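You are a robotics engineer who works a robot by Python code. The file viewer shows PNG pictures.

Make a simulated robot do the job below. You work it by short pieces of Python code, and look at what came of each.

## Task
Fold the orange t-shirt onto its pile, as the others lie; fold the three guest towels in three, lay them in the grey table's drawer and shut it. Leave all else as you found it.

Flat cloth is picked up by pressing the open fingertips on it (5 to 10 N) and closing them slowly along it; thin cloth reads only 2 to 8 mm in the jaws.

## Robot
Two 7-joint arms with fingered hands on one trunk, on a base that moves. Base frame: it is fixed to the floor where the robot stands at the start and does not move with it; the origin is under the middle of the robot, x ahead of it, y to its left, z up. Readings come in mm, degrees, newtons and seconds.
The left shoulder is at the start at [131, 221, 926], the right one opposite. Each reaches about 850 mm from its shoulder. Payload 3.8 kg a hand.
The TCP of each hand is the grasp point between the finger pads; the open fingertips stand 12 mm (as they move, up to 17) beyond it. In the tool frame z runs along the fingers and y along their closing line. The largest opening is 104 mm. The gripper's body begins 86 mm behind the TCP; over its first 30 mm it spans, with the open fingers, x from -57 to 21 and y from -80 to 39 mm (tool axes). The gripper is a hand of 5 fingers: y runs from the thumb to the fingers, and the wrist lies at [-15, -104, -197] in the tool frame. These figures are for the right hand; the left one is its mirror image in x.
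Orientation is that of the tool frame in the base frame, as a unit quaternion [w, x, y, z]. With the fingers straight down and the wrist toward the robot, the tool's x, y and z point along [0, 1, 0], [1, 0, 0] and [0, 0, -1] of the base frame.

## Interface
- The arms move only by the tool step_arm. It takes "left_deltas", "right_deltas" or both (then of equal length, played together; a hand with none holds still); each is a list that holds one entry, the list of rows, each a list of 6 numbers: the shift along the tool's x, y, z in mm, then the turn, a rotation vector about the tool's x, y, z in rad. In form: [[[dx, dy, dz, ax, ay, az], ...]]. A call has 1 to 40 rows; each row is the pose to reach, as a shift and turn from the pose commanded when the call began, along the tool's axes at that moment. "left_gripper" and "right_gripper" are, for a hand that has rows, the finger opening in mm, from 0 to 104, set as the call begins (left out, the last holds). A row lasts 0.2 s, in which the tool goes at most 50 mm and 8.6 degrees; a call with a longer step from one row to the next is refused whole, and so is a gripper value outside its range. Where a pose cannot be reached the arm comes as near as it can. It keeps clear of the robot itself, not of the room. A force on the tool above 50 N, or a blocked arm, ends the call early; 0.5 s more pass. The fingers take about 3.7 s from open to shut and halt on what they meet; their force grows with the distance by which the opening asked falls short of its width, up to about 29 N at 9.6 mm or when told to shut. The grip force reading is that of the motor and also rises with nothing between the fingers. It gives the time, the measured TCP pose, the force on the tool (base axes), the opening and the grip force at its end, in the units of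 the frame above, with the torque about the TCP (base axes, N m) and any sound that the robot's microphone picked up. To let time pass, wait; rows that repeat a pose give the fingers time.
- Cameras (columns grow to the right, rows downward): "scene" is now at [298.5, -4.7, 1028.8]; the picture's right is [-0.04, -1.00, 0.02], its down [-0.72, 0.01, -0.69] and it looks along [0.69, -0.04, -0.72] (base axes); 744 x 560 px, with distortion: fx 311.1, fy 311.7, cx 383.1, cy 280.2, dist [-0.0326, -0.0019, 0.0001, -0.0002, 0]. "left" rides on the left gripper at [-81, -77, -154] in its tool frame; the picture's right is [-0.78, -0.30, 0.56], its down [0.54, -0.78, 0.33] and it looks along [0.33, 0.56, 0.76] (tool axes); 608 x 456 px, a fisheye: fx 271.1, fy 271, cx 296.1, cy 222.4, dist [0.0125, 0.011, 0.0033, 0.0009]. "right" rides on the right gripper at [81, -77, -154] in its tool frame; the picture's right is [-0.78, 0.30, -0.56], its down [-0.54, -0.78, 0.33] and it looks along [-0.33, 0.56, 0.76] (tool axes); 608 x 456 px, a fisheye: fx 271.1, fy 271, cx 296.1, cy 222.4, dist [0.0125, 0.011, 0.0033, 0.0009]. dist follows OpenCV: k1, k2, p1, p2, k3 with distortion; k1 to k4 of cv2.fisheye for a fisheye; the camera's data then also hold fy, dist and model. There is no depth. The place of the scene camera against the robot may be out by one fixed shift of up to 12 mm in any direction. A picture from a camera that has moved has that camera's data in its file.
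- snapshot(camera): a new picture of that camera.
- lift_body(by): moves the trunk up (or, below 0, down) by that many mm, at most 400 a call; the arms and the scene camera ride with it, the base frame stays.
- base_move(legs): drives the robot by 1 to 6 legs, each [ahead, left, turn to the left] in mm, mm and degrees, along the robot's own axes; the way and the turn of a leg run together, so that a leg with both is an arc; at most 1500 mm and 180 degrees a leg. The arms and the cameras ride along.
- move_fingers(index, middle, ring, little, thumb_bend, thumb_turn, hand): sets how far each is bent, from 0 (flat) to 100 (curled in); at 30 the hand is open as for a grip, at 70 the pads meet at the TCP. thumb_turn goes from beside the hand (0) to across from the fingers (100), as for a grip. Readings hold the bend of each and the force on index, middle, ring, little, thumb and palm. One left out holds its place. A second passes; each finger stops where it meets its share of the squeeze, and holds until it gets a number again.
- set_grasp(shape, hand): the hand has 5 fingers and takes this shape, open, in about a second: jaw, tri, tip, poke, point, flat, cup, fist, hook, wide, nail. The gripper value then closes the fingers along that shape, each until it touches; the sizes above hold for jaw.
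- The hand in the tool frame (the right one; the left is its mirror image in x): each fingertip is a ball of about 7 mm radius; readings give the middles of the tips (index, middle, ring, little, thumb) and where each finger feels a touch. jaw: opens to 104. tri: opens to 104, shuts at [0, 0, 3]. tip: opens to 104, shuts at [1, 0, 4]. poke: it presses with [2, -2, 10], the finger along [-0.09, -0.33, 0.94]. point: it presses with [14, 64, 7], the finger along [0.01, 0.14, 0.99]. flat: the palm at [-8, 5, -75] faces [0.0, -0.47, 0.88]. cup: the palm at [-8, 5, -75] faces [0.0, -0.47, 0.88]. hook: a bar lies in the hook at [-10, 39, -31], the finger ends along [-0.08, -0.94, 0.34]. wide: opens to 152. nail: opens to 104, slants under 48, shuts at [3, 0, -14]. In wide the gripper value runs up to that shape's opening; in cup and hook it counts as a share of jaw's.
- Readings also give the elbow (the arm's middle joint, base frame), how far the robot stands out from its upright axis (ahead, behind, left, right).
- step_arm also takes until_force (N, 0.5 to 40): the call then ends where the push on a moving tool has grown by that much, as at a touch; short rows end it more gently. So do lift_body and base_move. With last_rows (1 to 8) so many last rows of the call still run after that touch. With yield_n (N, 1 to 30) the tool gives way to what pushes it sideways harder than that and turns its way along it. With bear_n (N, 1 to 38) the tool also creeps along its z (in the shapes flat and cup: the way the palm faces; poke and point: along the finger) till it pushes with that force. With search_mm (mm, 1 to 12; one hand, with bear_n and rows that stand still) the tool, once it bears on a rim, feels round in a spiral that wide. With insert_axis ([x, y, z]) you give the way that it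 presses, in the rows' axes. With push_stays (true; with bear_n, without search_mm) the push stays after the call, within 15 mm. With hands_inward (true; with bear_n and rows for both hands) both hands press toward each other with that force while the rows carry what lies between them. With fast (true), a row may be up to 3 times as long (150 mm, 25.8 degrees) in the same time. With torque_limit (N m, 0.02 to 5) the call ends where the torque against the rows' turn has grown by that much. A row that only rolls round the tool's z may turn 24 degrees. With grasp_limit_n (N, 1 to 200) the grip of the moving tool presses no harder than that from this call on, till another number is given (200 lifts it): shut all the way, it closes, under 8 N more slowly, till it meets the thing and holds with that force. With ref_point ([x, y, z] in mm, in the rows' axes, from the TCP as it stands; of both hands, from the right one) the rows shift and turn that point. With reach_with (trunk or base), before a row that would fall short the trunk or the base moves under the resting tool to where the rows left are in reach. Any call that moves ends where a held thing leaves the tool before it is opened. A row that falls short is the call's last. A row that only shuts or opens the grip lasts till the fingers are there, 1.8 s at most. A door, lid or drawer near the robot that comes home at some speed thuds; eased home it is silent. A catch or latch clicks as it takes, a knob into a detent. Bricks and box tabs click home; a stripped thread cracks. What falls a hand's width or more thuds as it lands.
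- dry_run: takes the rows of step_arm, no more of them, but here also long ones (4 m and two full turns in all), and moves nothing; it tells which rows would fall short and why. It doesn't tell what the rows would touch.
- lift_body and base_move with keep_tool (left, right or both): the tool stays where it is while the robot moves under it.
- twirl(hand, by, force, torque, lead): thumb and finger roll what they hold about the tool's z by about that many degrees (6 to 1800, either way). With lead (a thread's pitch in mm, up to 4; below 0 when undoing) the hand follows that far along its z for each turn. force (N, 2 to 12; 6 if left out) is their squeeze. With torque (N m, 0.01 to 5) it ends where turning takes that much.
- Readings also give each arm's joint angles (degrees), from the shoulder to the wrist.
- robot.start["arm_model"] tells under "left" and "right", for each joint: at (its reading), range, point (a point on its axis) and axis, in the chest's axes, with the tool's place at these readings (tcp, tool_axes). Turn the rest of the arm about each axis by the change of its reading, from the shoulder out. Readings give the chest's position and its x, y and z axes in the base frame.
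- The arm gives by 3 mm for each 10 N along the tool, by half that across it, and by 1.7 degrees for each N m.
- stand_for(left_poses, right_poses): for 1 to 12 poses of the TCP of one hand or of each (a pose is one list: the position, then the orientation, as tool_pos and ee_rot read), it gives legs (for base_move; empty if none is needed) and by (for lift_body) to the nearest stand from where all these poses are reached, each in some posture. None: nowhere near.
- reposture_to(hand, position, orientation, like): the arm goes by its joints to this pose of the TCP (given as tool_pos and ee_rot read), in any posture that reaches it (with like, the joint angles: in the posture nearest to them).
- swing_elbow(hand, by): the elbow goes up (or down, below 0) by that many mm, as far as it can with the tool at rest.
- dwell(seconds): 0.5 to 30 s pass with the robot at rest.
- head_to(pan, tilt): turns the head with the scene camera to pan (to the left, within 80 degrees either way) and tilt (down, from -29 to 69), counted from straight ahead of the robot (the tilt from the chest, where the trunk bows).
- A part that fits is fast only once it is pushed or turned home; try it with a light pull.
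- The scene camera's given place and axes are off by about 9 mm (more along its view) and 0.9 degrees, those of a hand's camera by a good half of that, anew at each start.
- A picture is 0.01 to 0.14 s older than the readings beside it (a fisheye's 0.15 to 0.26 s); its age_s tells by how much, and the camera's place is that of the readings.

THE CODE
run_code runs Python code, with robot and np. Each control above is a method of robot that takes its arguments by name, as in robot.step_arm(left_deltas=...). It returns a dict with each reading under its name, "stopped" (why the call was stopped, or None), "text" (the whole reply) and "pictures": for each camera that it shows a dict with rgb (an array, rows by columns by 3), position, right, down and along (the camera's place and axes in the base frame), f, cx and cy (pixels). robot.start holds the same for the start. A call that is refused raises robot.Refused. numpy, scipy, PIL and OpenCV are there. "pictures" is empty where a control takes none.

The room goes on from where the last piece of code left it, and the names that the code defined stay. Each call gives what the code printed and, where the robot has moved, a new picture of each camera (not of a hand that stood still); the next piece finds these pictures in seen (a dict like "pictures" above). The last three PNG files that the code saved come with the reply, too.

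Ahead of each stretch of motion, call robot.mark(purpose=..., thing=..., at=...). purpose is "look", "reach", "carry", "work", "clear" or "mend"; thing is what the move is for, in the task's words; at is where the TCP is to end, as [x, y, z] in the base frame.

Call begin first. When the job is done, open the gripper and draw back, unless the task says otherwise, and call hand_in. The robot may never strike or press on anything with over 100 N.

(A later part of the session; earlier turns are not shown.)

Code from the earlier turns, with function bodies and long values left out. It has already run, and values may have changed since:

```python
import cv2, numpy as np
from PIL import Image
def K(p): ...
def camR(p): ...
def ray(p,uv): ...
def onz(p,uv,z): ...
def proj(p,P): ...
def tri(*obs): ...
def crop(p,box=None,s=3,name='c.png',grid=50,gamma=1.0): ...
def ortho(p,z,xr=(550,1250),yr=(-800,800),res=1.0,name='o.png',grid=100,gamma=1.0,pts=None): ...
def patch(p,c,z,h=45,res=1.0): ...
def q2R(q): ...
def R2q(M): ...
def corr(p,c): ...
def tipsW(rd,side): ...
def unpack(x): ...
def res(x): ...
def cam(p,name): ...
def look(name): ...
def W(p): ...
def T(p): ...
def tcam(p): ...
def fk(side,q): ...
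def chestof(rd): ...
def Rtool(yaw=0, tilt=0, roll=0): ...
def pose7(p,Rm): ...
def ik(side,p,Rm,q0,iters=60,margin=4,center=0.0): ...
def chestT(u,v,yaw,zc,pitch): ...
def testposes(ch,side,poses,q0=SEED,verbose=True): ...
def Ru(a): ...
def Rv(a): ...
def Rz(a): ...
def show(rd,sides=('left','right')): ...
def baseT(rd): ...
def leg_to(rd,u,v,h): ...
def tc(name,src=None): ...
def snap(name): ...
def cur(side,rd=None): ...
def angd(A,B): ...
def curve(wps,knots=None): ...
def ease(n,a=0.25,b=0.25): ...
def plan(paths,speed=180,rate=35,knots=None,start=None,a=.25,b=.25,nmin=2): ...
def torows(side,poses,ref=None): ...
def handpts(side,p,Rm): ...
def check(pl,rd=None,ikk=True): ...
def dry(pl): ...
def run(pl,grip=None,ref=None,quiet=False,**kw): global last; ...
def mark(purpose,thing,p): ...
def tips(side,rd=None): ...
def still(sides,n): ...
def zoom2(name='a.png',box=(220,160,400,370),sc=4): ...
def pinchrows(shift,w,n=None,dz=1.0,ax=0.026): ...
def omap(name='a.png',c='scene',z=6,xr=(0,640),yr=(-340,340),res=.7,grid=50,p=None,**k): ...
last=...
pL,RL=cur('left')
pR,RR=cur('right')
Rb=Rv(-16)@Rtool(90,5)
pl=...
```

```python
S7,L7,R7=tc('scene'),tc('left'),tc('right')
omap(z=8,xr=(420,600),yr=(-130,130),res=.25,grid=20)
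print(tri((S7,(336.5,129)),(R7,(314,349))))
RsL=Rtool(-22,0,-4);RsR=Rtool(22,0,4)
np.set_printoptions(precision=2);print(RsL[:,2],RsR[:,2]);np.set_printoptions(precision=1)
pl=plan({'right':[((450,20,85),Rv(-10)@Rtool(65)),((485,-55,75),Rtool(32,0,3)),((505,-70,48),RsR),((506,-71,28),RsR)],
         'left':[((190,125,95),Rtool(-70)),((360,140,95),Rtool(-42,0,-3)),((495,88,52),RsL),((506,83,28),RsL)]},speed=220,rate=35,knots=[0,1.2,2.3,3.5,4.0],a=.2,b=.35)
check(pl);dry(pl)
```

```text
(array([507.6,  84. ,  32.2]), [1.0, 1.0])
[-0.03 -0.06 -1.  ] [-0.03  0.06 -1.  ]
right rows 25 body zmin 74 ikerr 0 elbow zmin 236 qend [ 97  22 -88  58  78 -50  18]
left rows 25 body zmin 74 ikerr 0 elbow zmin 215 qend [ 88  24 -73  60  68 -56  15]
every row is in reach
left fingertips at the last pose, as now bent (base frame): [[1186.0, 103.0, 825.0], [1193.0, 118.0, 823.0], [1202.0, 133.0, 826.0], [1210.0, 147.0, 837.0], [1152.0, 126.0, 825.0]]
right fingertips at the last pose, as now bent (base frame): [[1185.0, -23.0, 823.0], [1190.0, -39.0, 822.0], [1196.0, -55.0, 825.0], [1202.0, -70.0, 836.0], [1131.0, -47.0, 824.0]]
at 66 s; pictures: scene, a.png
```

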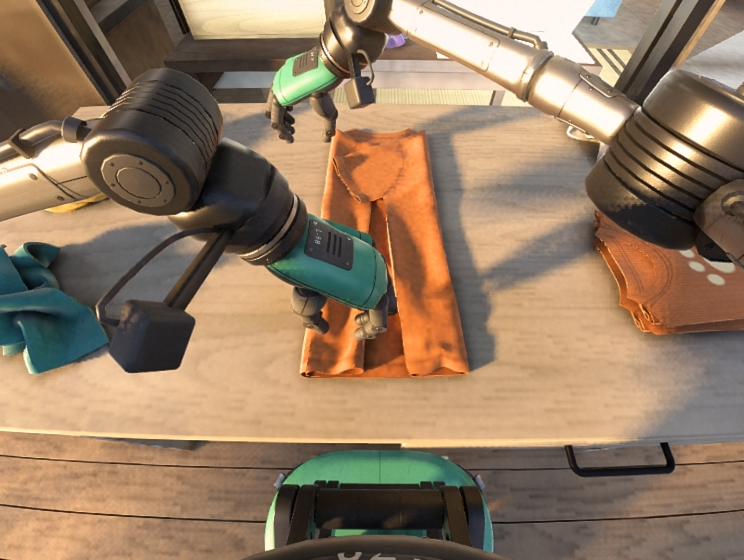

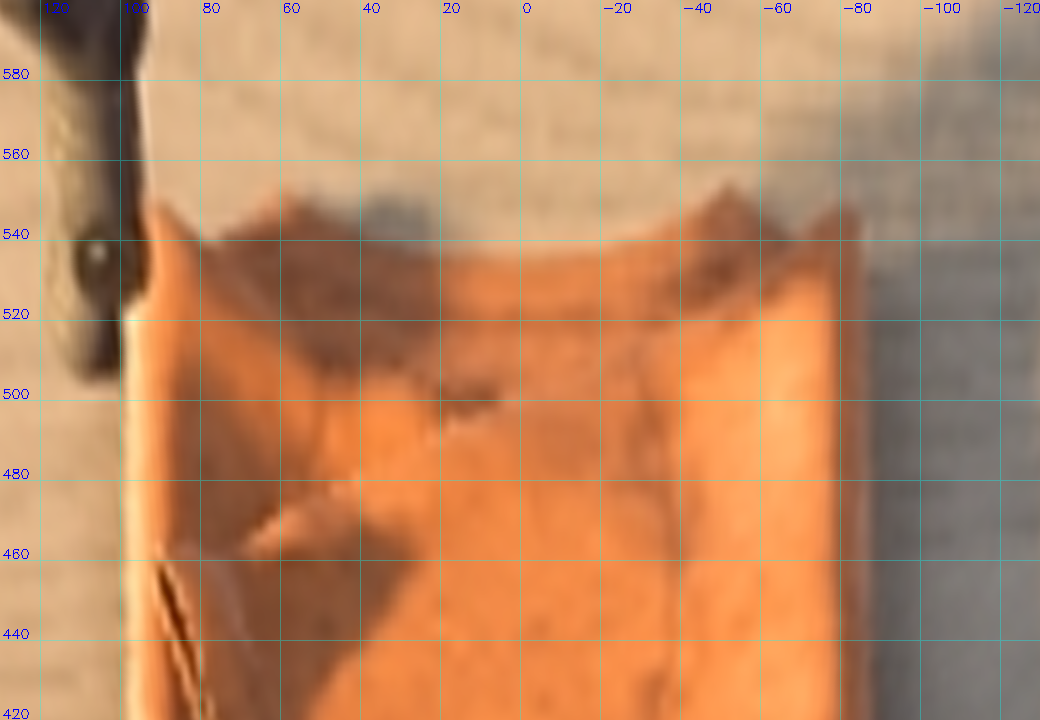

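```python
RsL=Rtool(-22,1.5,-2);RsR=Rtool(22,1.5,2)
pl=plan({'right':[((450,20,85),Rv(-10)@Rtool(65)),((482,-55,75),Rtool(32,0,3)),((498,-69,50),RsR),((499,-70,24),RsR)],
         'left':[((190,125,95),Rtool(-70)),((360,140,95),Rtool(-42,0,-3)),((490,87,54),RsL),((499,82,24),RsL)]},speed=230,rate=36,knots=[0,1.2,2.3,3.4,4.0],a=.2,b=.35)
dry(pl)
mark("reach","orange t-shirt, shoulders",(499,82,18))
run(pl,grip={'left':40,'right':40})
last=robot.step_arm(**still(('left','right'),5),bear_n=7);show(last)
print(tips('left'),tips('right'),last['left_moment'],last['right_moment'])
def zoomnow(name='a.png',box=(220,160,400,370),sc=4,gamma=.85):
    a=[cv2.resize(np.ascontiguousarray(snap(k)['rgb'][box[1]:box[3],box[0]:box[2]]),None,fx=sc,fy=sc,interpolation=cv2.INTER_CUBIC) for k in('left','right')]
    Image.fromarray((255*(np.hstack(a)/255.)**gamma).astype(np.uint8)).save(name)
zoomnow()
```

```text
every row is in reach
left fingertips at the last pose, as now bent (base frame): [[1179.0, 102.0, 821.0], [1186.0, 118.0, 820.0], [1195.0, 133.0, 824.0], [1203.0, 146.0, 835.0], [1145.0, 125.0, 821.0]]
right fingertips at the last pose, as now bent (base frame): [[1178.0, -22.0, 820.0], [1183.0, -38.0, 819.0], [1190.0, -54.0, 823.0], [1195.0, -69.0, 834.0], [1124.0, -46.0, 819.0]]
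t 71.6 stopped None base [445.4, 79.0, -4.0] trunk [-162.0, 295.0] chest [-179.6   -1.8  286.3] pitch 13.0 out [780.0, 370.0, 400.0, 380.0]
  right [498.9 -69.9  23.5] F [-0.1 -0.2  0.1] w 40.1 g 0.1 ff [0.0, 0.1, 0.0, 0.0, 0.1, 0.0] q [ 97  24 -90  64  74 -48  23] elb [ 135 -318  248]
  left [498.5  84.1  24.8] F [-0.3  0.1  0.3] w 39.3 g 0.1 ff [0.0, 0.0, 0.1, 0.1, 0.0, 0.0] q [ 87  26 -73  66  63 -56  19] elb [127 321 211]
   right off [-0.1  0.1 -0.5] ang 0.2
   left off [-0.5  2.1  0.8] ang 0.1
["left joints allow a turn about the tool's z of: [50.0, -80.0]", "right joints allow a turn about the tool's z of: [80.0, -40.0]"]
t 72.9 stopped None base [445.4, 79.0, -4.0] trunk [-162.0, 295.0] chest [-180.9   -1.9  286.6] pitch 12.9 out [780.0, 370.0, 400.0, 380.0]
  left [498.7  83.6  18.1] F [0.3 0.1 4.7] w 39.7 g 0.1 ff [0.0, 0.0, 0.1, 0.0, 0.0, 0.0] q [ 86  26 -73  65  63 -55  18] elb [127 319 207]
  right [498.  -69.6  14. ] F [-0.3 -0.2  5.8] w 40.1 g 0.1 ff [0.1, 0.0, 0.0, 0.0, 0.1, 0.1] q [ 96  24 -90  63  74 -47  23] elb [ 135 -316  243]
[[521.5  67.7  15.3]
 [528.5  83.9  15. ]
 [535.4  99.3  17.7]
 [542.1 112.8  29.3]
 [472.6  93.3  13.9]] [[521.3 -53.2  11.3]
 [527.3 -69.2  11.8]
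 [534.3 -84.7  13.3]
 [541.3 -99.   25.3]
 [472.2 -79.2  10. ]] [0.03, -0.05, 0.01] [-0.05, 0.16, 0.01]
at 73 s; pictures: scene, right, left, a.png
```

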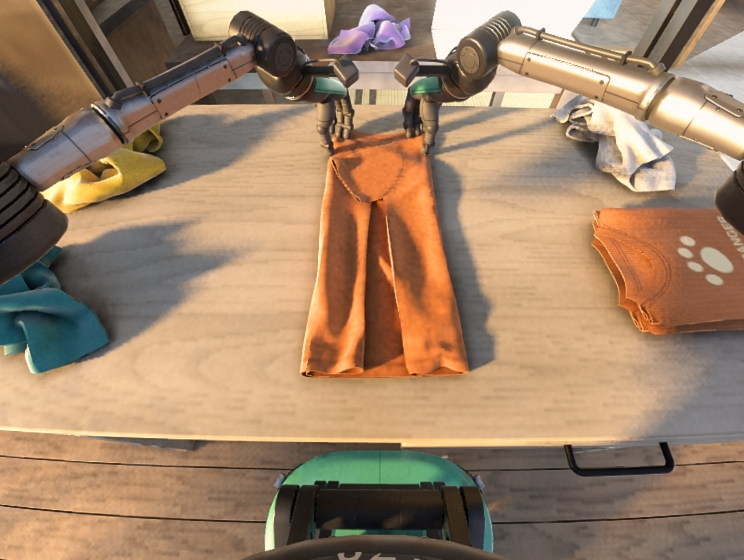

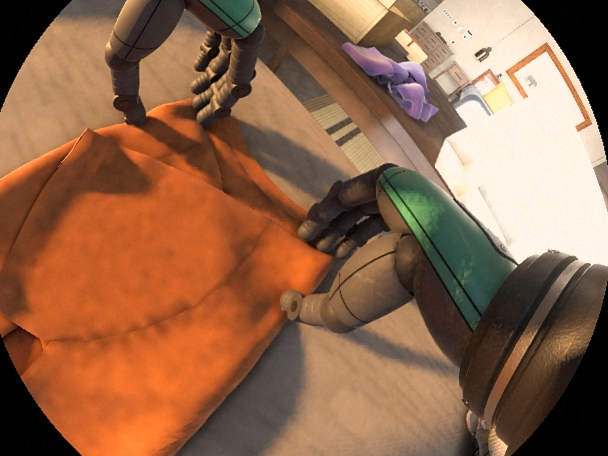

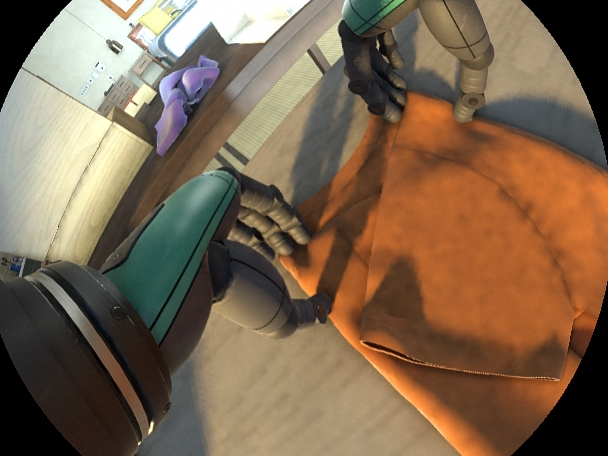

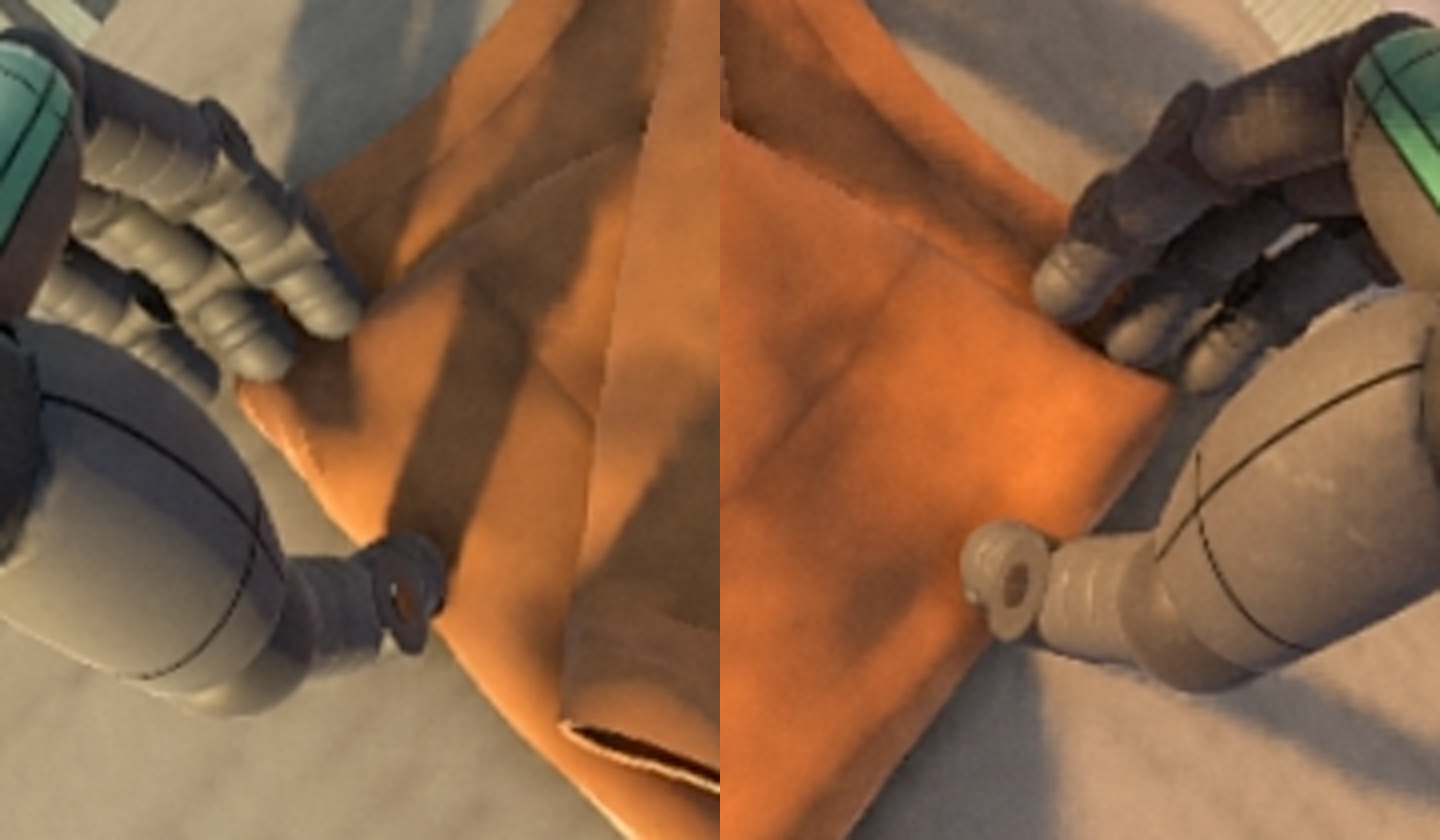

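```python
mark("work","orange t-shirt, fold collar end to hem",(117,80,45))
last=robot.step_arm(left_deltas=[pinchrows(-14,40,10,dz=1.8,ax=0.0)],right_deltas=[pinchrows(-14,40,10,dz=1.5,ax=.04)],left_gripper=0,right_gripper=0,bear_n=8);show(last)
pL,RL=cur('left');pR,RR=cur('right')
pl=plan({'left':[(pL+[-12,0,45],Rv(-3)@RL),(pL+[-48,0,95],Rv(-9)@RL)],
         'right':[(pR+[-12,0,47],Rv(-3)@RR),(pR+[-48,0,98],Rv(-9)@RR)]},speed=110,rate=25,knots=[0,1,2.2])
run(pl)
zoomnow(box=(180,120,440,400),sc=2.8)
```

```text
t 75.4 stopped None base [445.4, 79.0, -4.0] trunk [-162.0, 295.0] chest [-181.4   -1.9  286.4] pitch 12.9 out [760.0, 370.0, 410.0, 390.0]
  left [485.7  87.3  18. ] F [-0.7 -0.5  6.7] w 0.0 g 29.0 ff [0.0, 0.1, 0.1, 0.0, 0.1, 0.0] q [ 85  29 -73  70  62 -55  21] elb [120 334 205]
  right [485.1 -74.1  13. ] F [-0.4 -0.5  7.1] w 0.4 g 29.3 ff [0.0, 0.0, 0.0, 0.1, 0.1, 0.0] q [ 96  26 -90  66  74 -50  24] elb [ 133 -323  244]
t 77.3 stopped None base [445.4, 79.0, -4.0] trunk [-162.0, 295.0] chest [-179.1   -1.7  285.7] pitch 13.0 out [700.0, 370.0, 460.0, 440.0]
  left [438.3  87.8 107.9] F [ 0.  -0.6 -0.1] w 0.0 g 28.9 ff [0.0, 0.0, 0.0, 0.1, 0.0, 0.1] q [ 88  40 -70  96  53 -62  34] elb [ 96 386 225]
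  right [438.4 -74.5 106.5] F [-0.2  0.8 -0.2] w 0.0 g 28.9 ff [0.0, 0.0, 0.0, 0.1, 0.1, 0.0] q [104  38 -89  92  63 -55  40] elb [ 106 -382  282]
   left off [ 0.7  0.5 -5.1] ang 0.7
   right off [ 1.3 -0.4 -4.5] ang 0.6
["left joints allow a turn about the tool's z of: [100.0, -140.0]", "right joints allow a turn about the tool's z of: [120.0, -90.0]"]
at 78 s; pictures: scene, right, left, a.png
```

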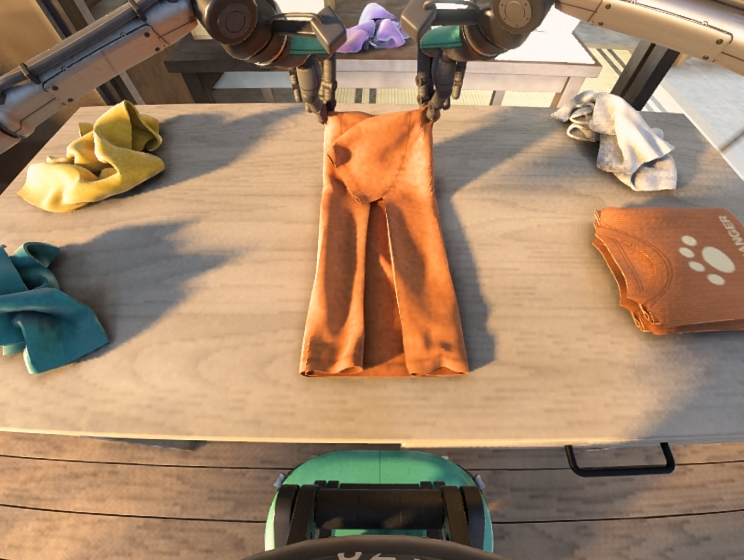

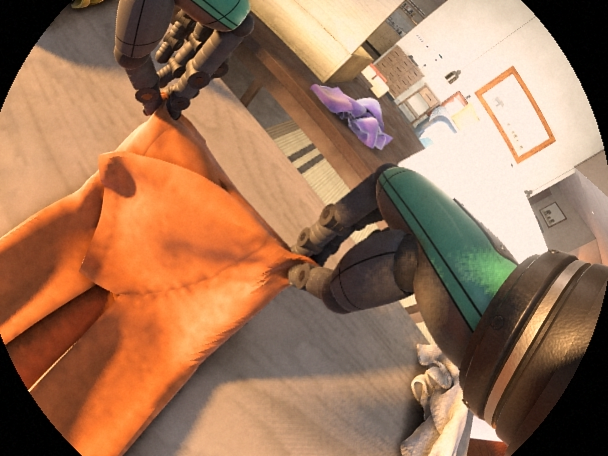

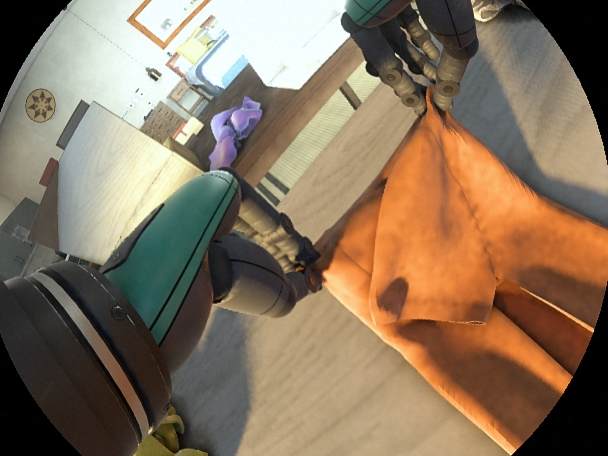

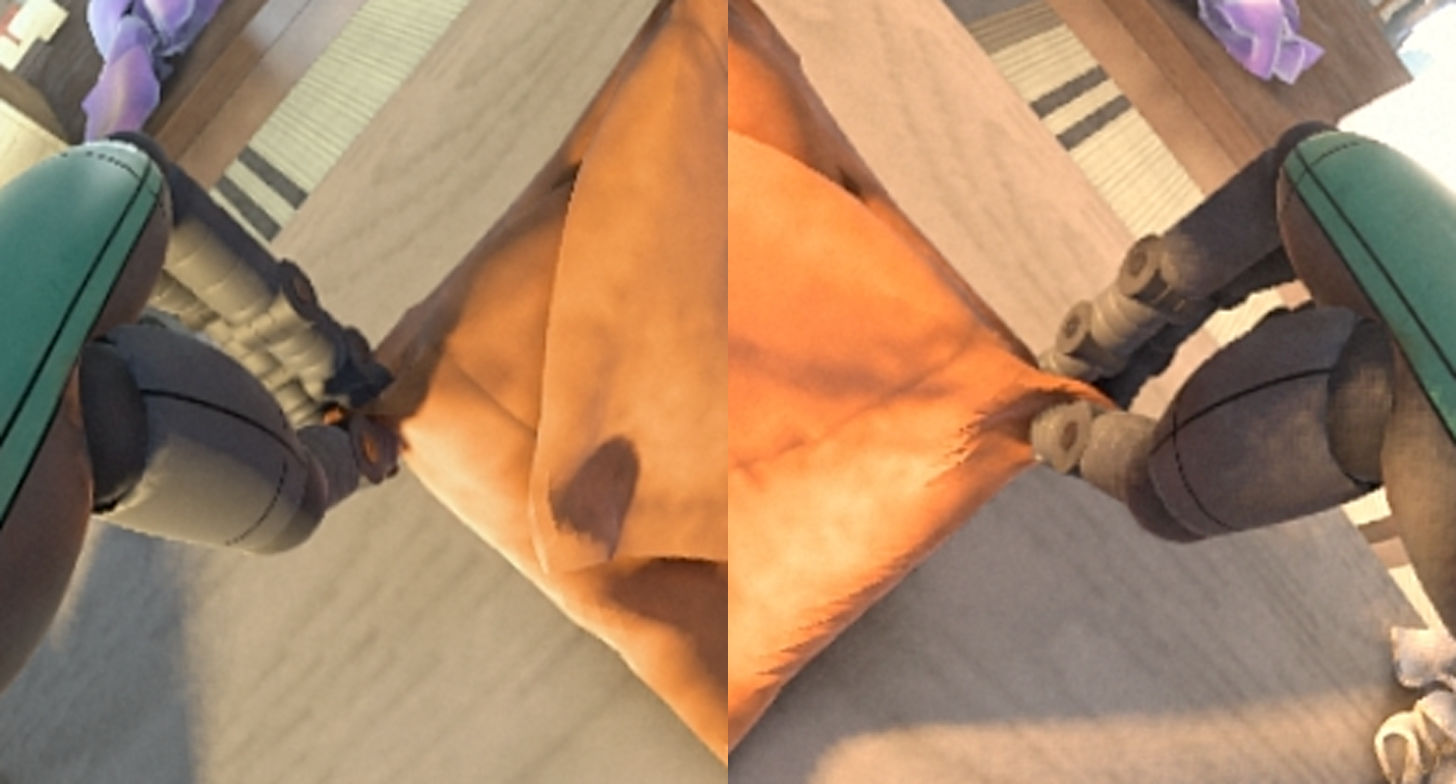

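```python
pl=plan({'left':[((405,85,128),Rv(-15)@RL),((375,83,136),Rv(-20)@RL)],
         'right':[((405,-76,128),Rv(-15)@RR),((375,-78,136),Rv(-20)@RR)]},speed=130,rate=25,knots=[0,1,1.8])
run(pl,quiet=True)
last=robot.base_move(legs=[[-175,-3,0]]);show(last);print(baseT(last))
```

```text
["left joints allow a turn about the tool's z of: [200.0, -130.0]", "right joints allow a turn about the tool's z of: [130.0, -200.0]"]
t 81.1 stopped None base [267.9, 85.1, -3.9] trunk [-162.0, 294.0] chest [-356.2   -4.   286.4] pitch 13.0 out [630.0, 370.0, 500.0, 490.0]
  left [198.4  81.8 135.8] F [-0.5 -0.7 -0.1] w 0.0 g 28.9 ff [0.0, 0.0, 0.1, 0.1, 0.0, 0.0] q [ 85  51 -69 119  39 -63  48] elb [-118  425  224]
  right [198.4 -79.3 134.9] F [-0.2  0.7 -0.1] w 0.0 g 29.3 ff [0.1, 0.0, 0.1, 0.1, 0.0, 0.2] q [104  50 -88 117  44 -59  56] elb [-108 -428  281]
[-392.1   -8.8    0. ]
at 81 s; pictures: scene, right, left
```

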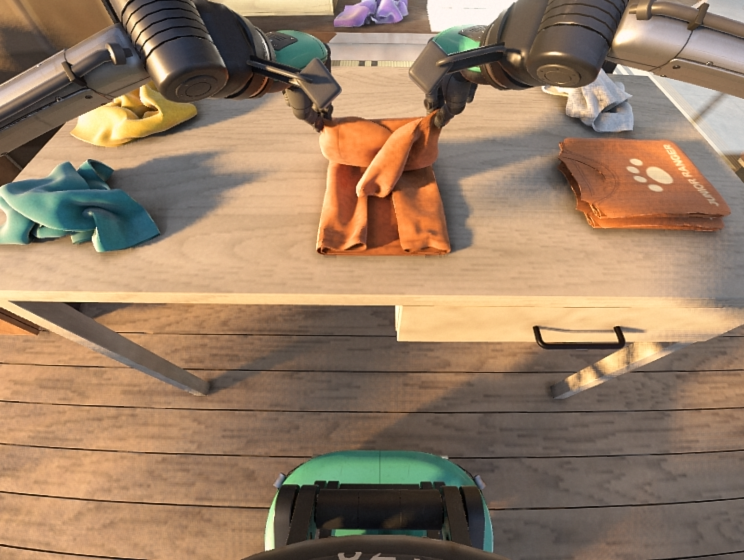

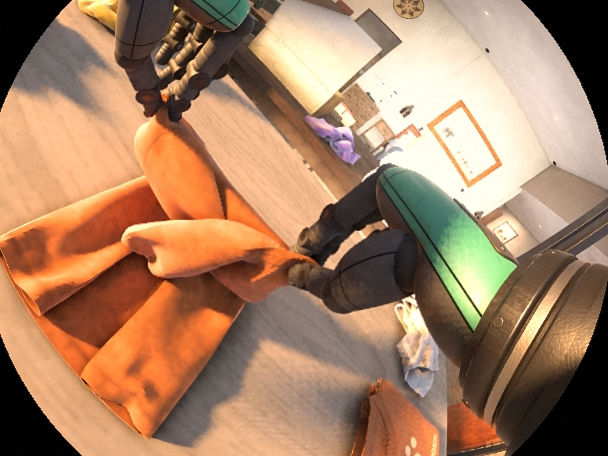

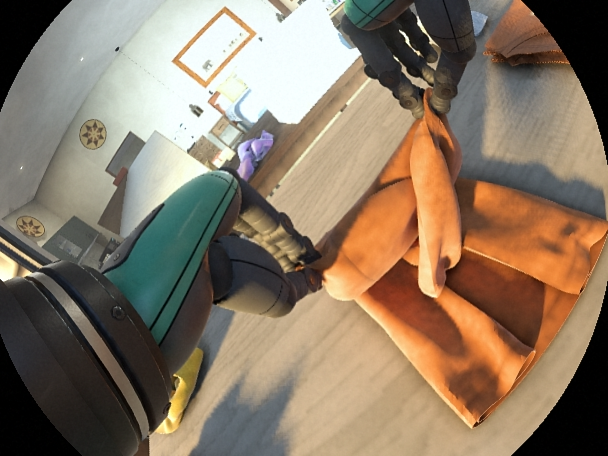

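```python
S8,L8,R8=tc('scene'),tc('left'),tc('right')
print('hem',onz(S8,[(317,254),(451,254)],3),onz(L8,(476,427),3),onz(R8,(149,437),3))
print('sleeve',tri((S8,(360,196)),(L8,(432,296)),(R8,(124,240))))
crop(S8,(290,90,480,270),5,'a.png')
crop(L8,(290,80,608,440),3,'b.png')
crop(R8,(0,90,320,450),3,'c.png')
```

```text
hem [[  66.2   92.8    3. ]
 [  68.3 -105.3    3. ]] [[68.2 91.7  3. ]] [[  69.9 -106.1    3. ]]
sleeve (array([175.2,  35. ,  13.4]), [1.7, 4.1, 4.7])
at 81 s; pictures: a.png, b.png, c.png
```

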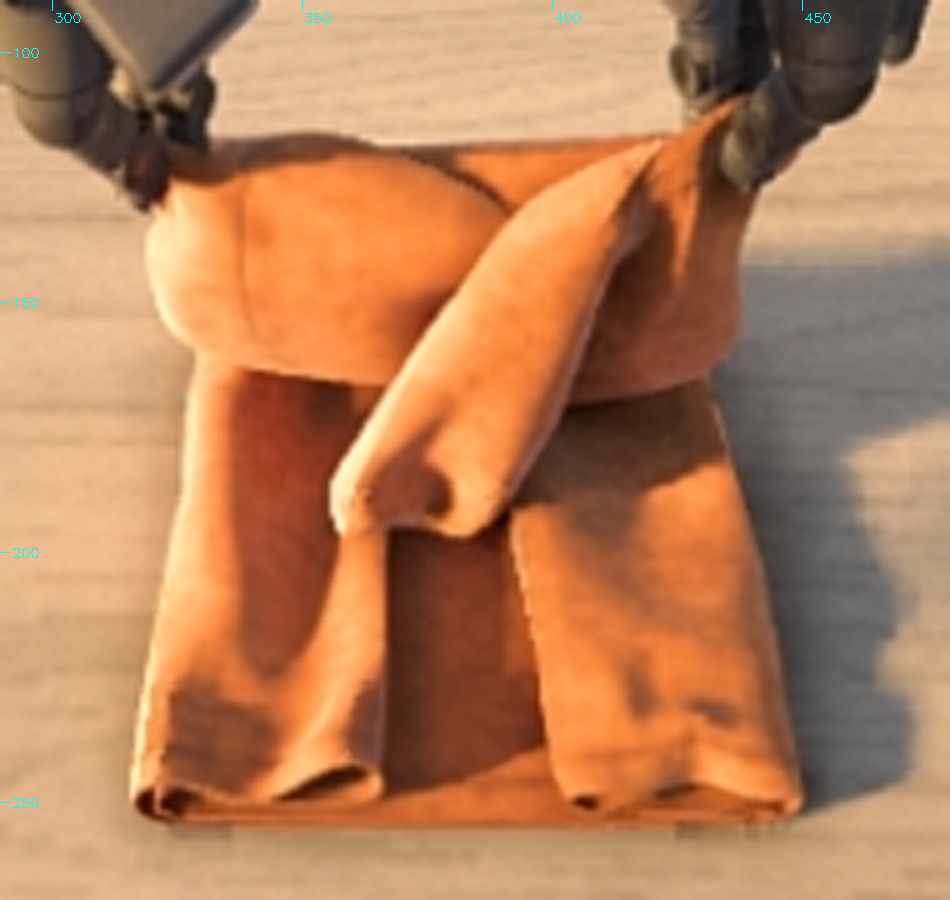

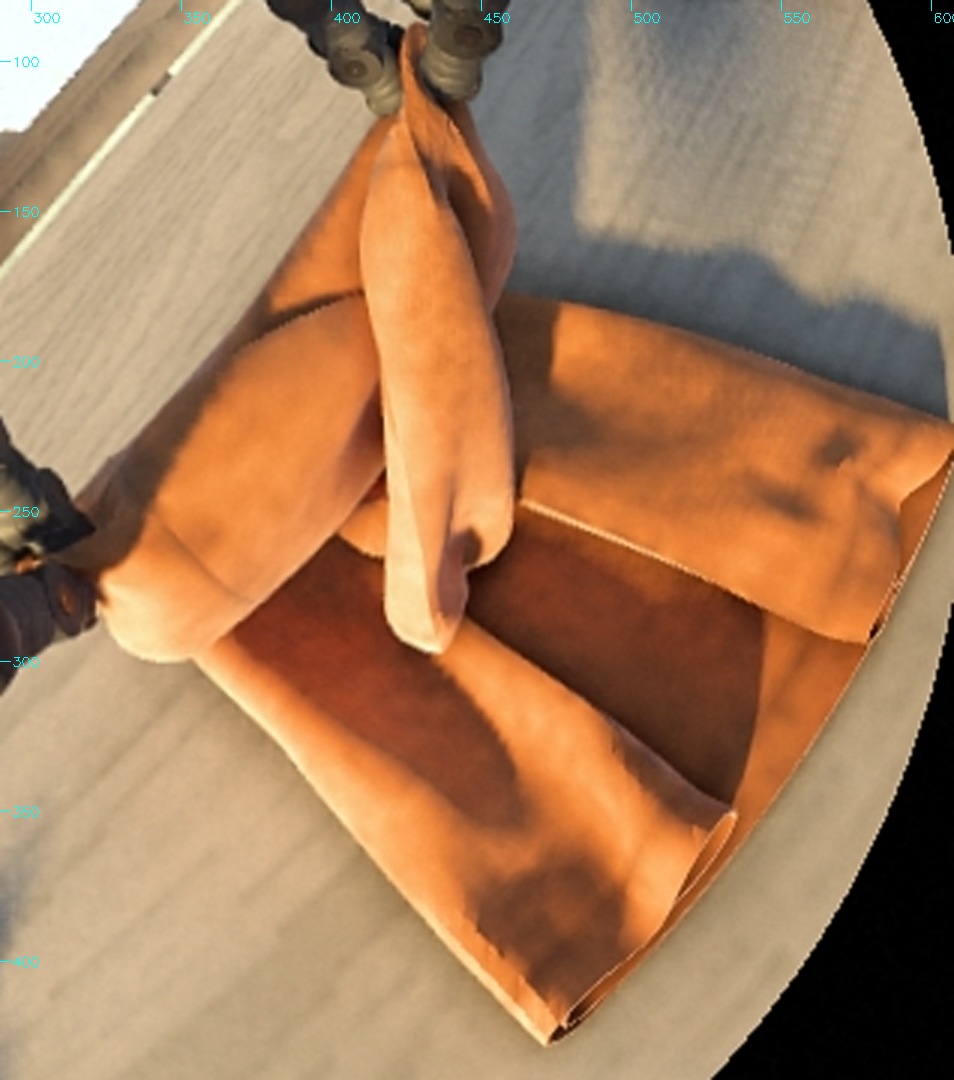

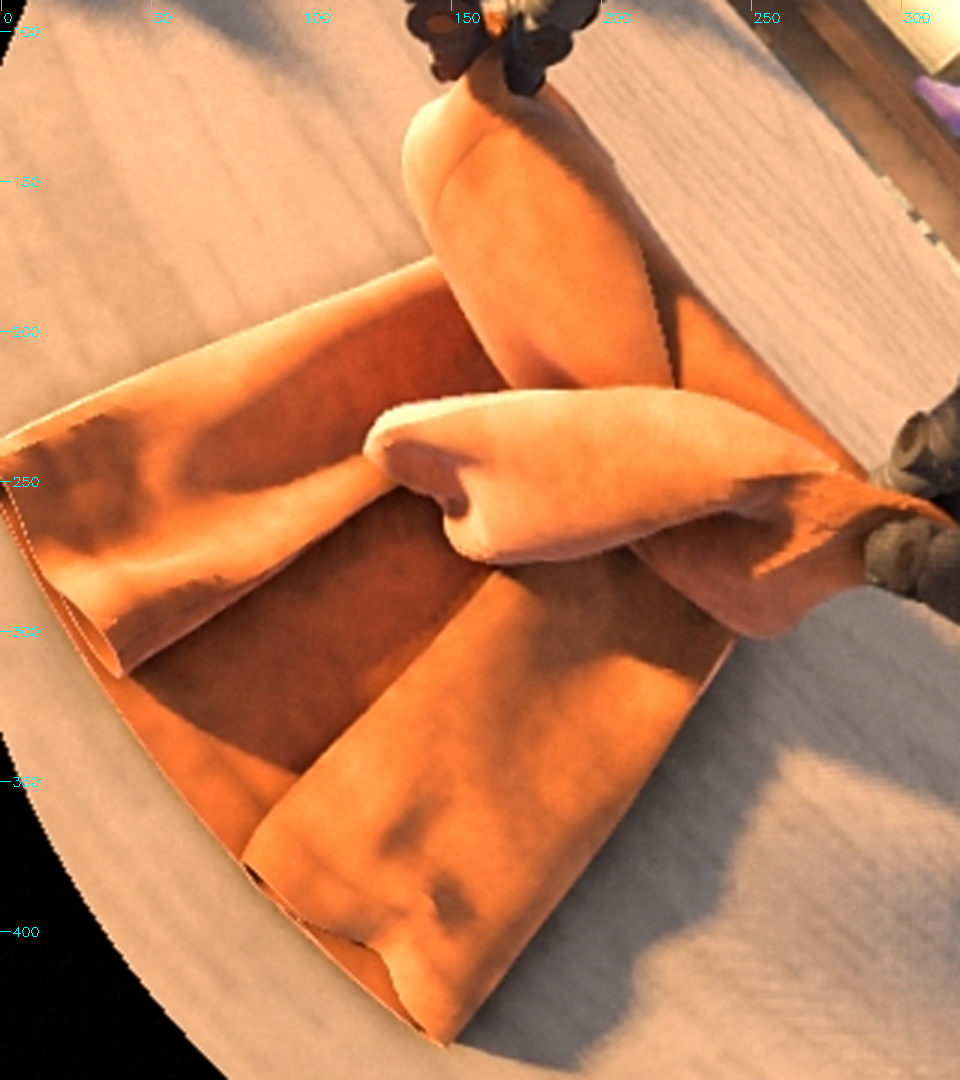

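```python
pl=plan({'left':[((150,78,106),Rv(-28)@RL),((116,76,46),Rv(-36)@RL)],
         'right':[((150,-83,106),Rv(-28)@RR),((116,-86,46),Rv(-36)@RR)]},speed=100,rate=25,knots=[0,1,2.1])
check(pl);dry(pl)
run(pl)
omap(p=snap('scene'),z=15,xr=(0,400),yr=(-200,200),res=.45)
```

```text
left rows 9 body zmin 47 ikerr 0 elbow zmin 169 qend [ 64  58 -79 136 -12 -62  70]
right rows 9 body zmin 51 ikerr 0 elbow zmin 219 qend [ 85  58 -99 136  -7 -64  79]
every row is in reach
left fingertips at the last pose, as now bent (base frame): [[785.0, 127.0, 843.0], [790.0, 142.0, 847.0], [791.0, 160.0, 851.0], [791.0, 175.0, 864.0], [776.0, 139.0, 838.0]]
right fingertips at the last pose, as now bent (base frame): [[776.0, -17.0, 844.0], [781.0, -32.0, 848.0], [776.0, -53.0, 851.0], [775.0, -66.0, 864.0], [764.0, -28.0, 838.0]]
t 83.7 stopped None base [268.0, 85.1, -3.9] trunk [-162.0, 294.0] chest [-356.9   -4.2  286.8] pitch 12.9 out [540.0, 370.0, 510.0, 510.0]
  left [115.6  75.5  46.2] F [-0.6 -0.4  0.3] w 0.0 g 28.4 ff [0.0, 0.1, 0.1, 0.0, 0.0, 0.0] q [ 64  58 -79 136 -12 -62  70] elb [-176  450  169]
  right [114.8 -85.3  46.5] F [-0.7  0.6  0.2] w 0.0 g 29.3 ff [0.1, 0.0, 0.0, 0.1, 0.0, 0.0] q [ 85  58 -98 136  -7 -64  79] elb [-150 -458  218]
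   left off [-0.4 -0.5  0.2] ang 0.2
   right off [-1.2  0.7  0.5] ang 0.0
["left joints allow a turn about the tool's z of: [300.0, -110.0]", "right joints allow a turn about the tool's z of: [110.0, -70.0]"]
at 84 s; pictures: scene, right, left, a.png
```

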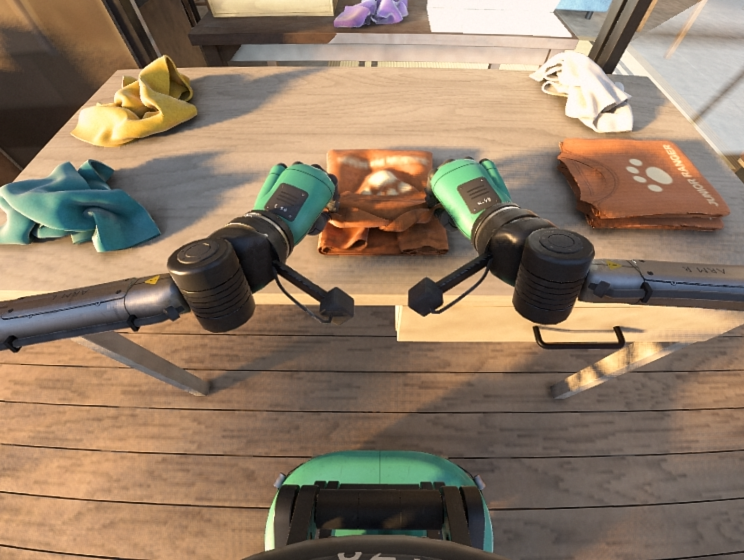

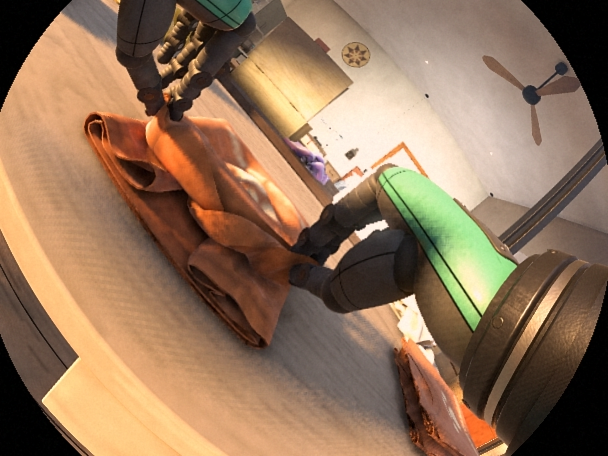

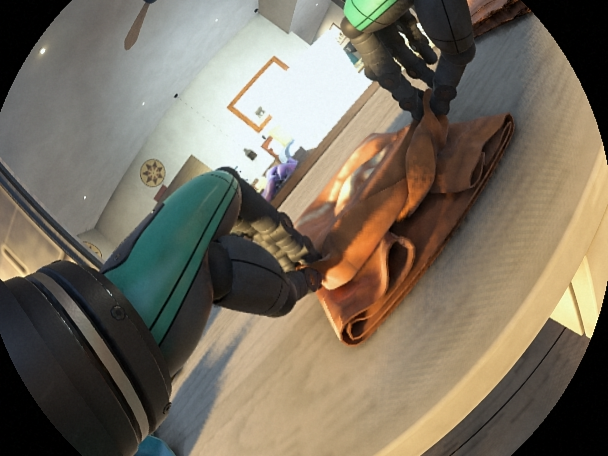

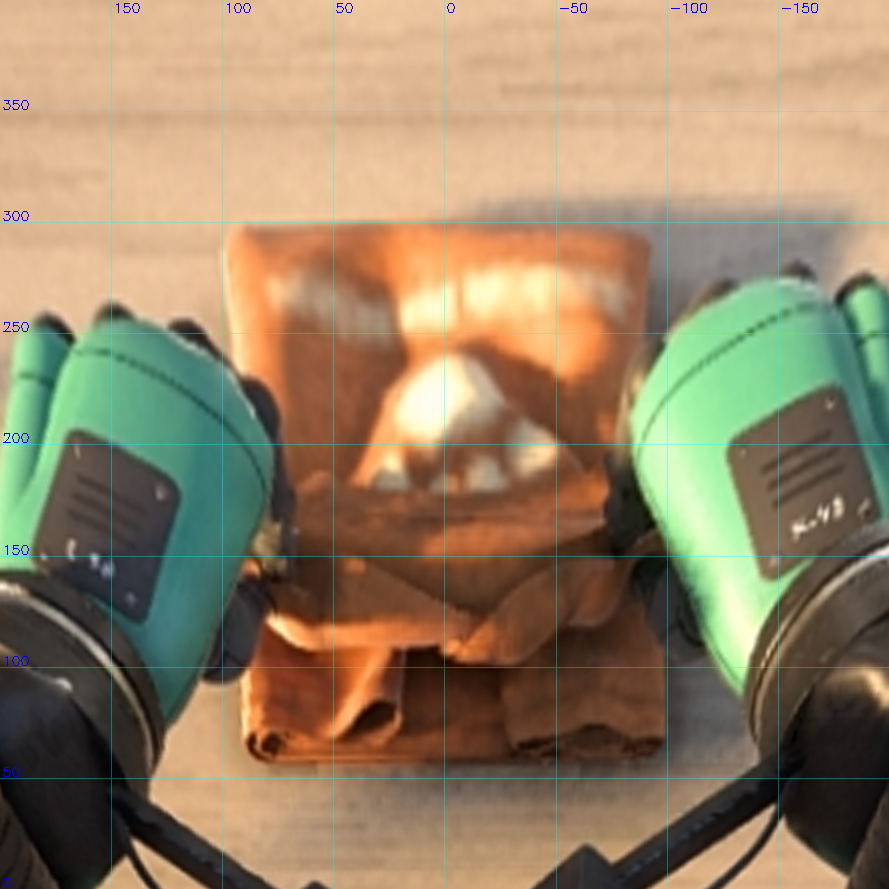

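```python
pL,RL2=cur('left');pR,RR2=cur('right')
pl=plan({'left':[((107,76,38),RL2)],'right':[((107,-86,38),RR2)]},speed=40,nmin=2)
run(pl,quiet=True)
pl=plan({'left':[((106,76,41),RL2),((94,74,41),Rtool(-24,22,-3)),((70,72,38),Rtool(-26,8,-3)),((36,72,37),Rtool(-28,2,-3)),((30,76,58),Rtool(-30,0,-3))],
         'right':[((106,-86,41),RR2),((94,-84,41),Rtool(24,22,3)),((70,-82,38),Rtool(26,8,3)),((36,-82,37),Rtool(28,2,3)),((30,-86,58),Rtool(30,0,3))]},speed=90,rate=35,knots=[0,1.0,2,3,4,4.8],a=.3)
check(pl);dry(pl)
mark("clear","orange t-shirt, let go and smooth collar",pl['left'][-1][0])
run(pl,grip={'left':34,'right':34})
omap(p=snap('scene'),z=15,xr=(0,400),yr=(-200,200),res=.45)
```

```text
["left joints allow a turn about the tool's z of: [300.0, -110.0]", "right joints allow a turn about the tool's z of: [110.0, -70.0]"]
left rows 19 body zmin 39 ikerr 0 elbow zmin 166 qend [ 82  61 -74 138  56 -68  50]
right rows 19 body zmin 43 ikerr 0 elbow zmin 214 qend [103  62 -95 138  59 -60  55]
every row is in reach
left fingertips at the last pose, as now bent (base frame): [[696.0, 134.0, 852.0], [705.0, 147.0, 853.0], [711.0, 165.0, 855.0], [721.0, 177.0, 866.0], [689.0, 146.0, 854.0]]
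right fingertips at the last pose, as now bent (base frame): [[687.0, -11.0, 852.0], [696.0, -24.0, 851.0], [696.0, -45.0, 855.0], [705.0, -59.0, 866.0], [676.0, -23.0, 854.0]]
t 92.1 stopped None base [268.0, 85.1, -3.9] trunk [-162.0, 294.0] chest [-356.6   -4.   285.7] pitch 13.0 out [490.0, 370.0, 530.0, 530.0]
  left [30.8 76.7 58. ] F [-0.5 -0.1  0.2] w 33.6 g 0.1 ff [0.0, 0.0, 0.1, 0.0, 0.0, 0.0] q [ 82  61 -74 138  56 -68  50] elb [-160  459  225]
  right [ 30.1 -85.9  58.2] F [-0.1 -0.  -0.1] w 34.4 g 0.1 ff [0.1, 0.1, 0.0, 0.0, 0.1, 0.0] q [102  62 -94 138  59 -60  55] elb [-158 -471  273]
   left off [0.8 0.7 0. ] ang 0.3
   right off [0.1 0.1 0.2] ang 0.2
["left joints allow a turn about the tool's z of: [220.0, -110.0]", "right joints allow a turn about the tool's z of: [150.0, -220.0]"]
at 92 s; pictures: scene, right, left, a.png
```

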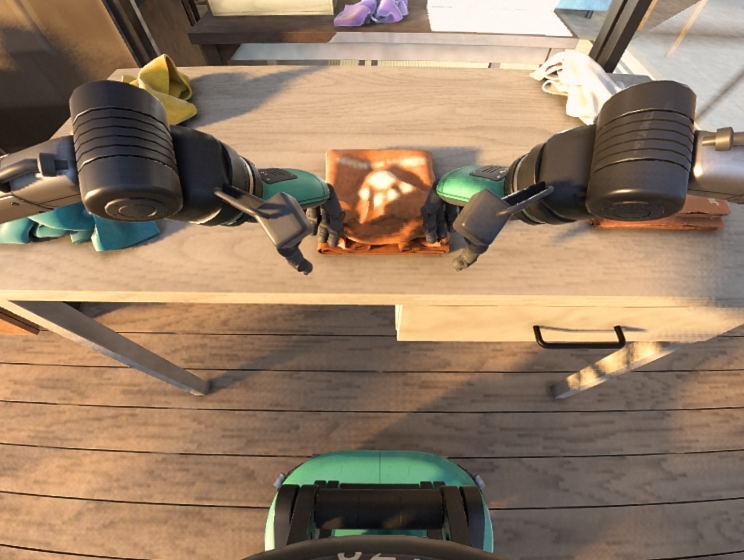

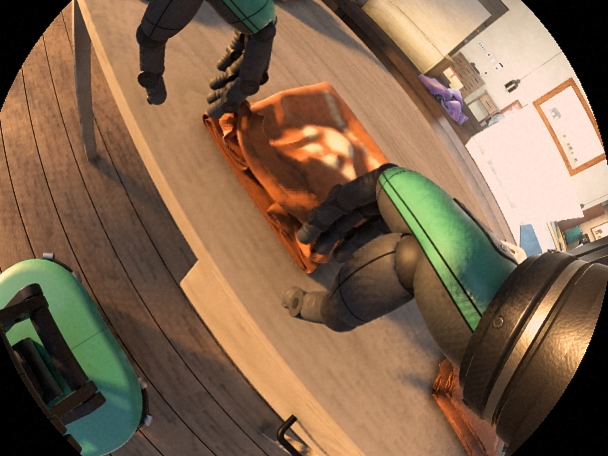

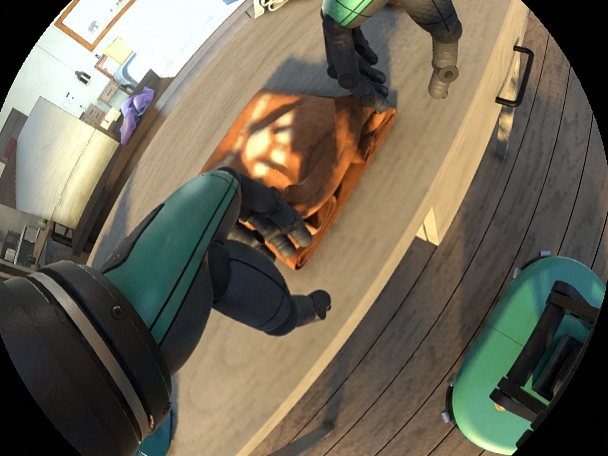

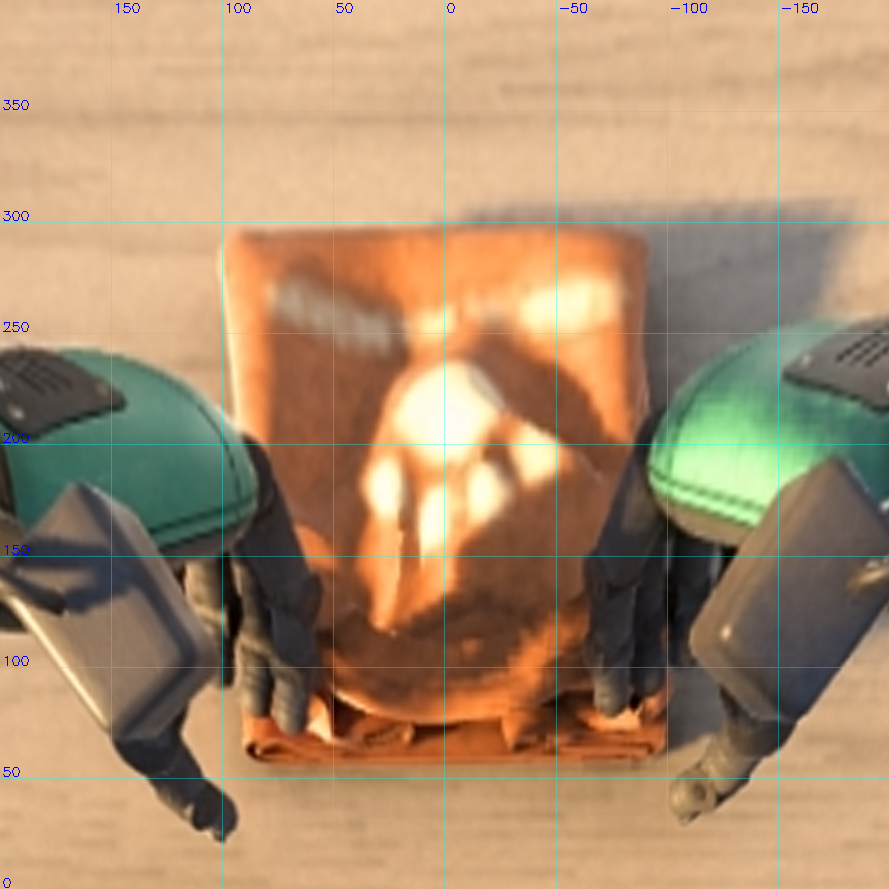

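```python
crop(seen['left'],(190,70,420,290),5,'a.png',gamma=.8)
crop(seen['right'],(185,70,415,290),5,'b.png',gamma=.8)
crop(seen['scene'],(300,135,470,270),7,'c.png',gamma=.85)
```

```text
at 92 s; pictures: a.png, b.png, c.png
```

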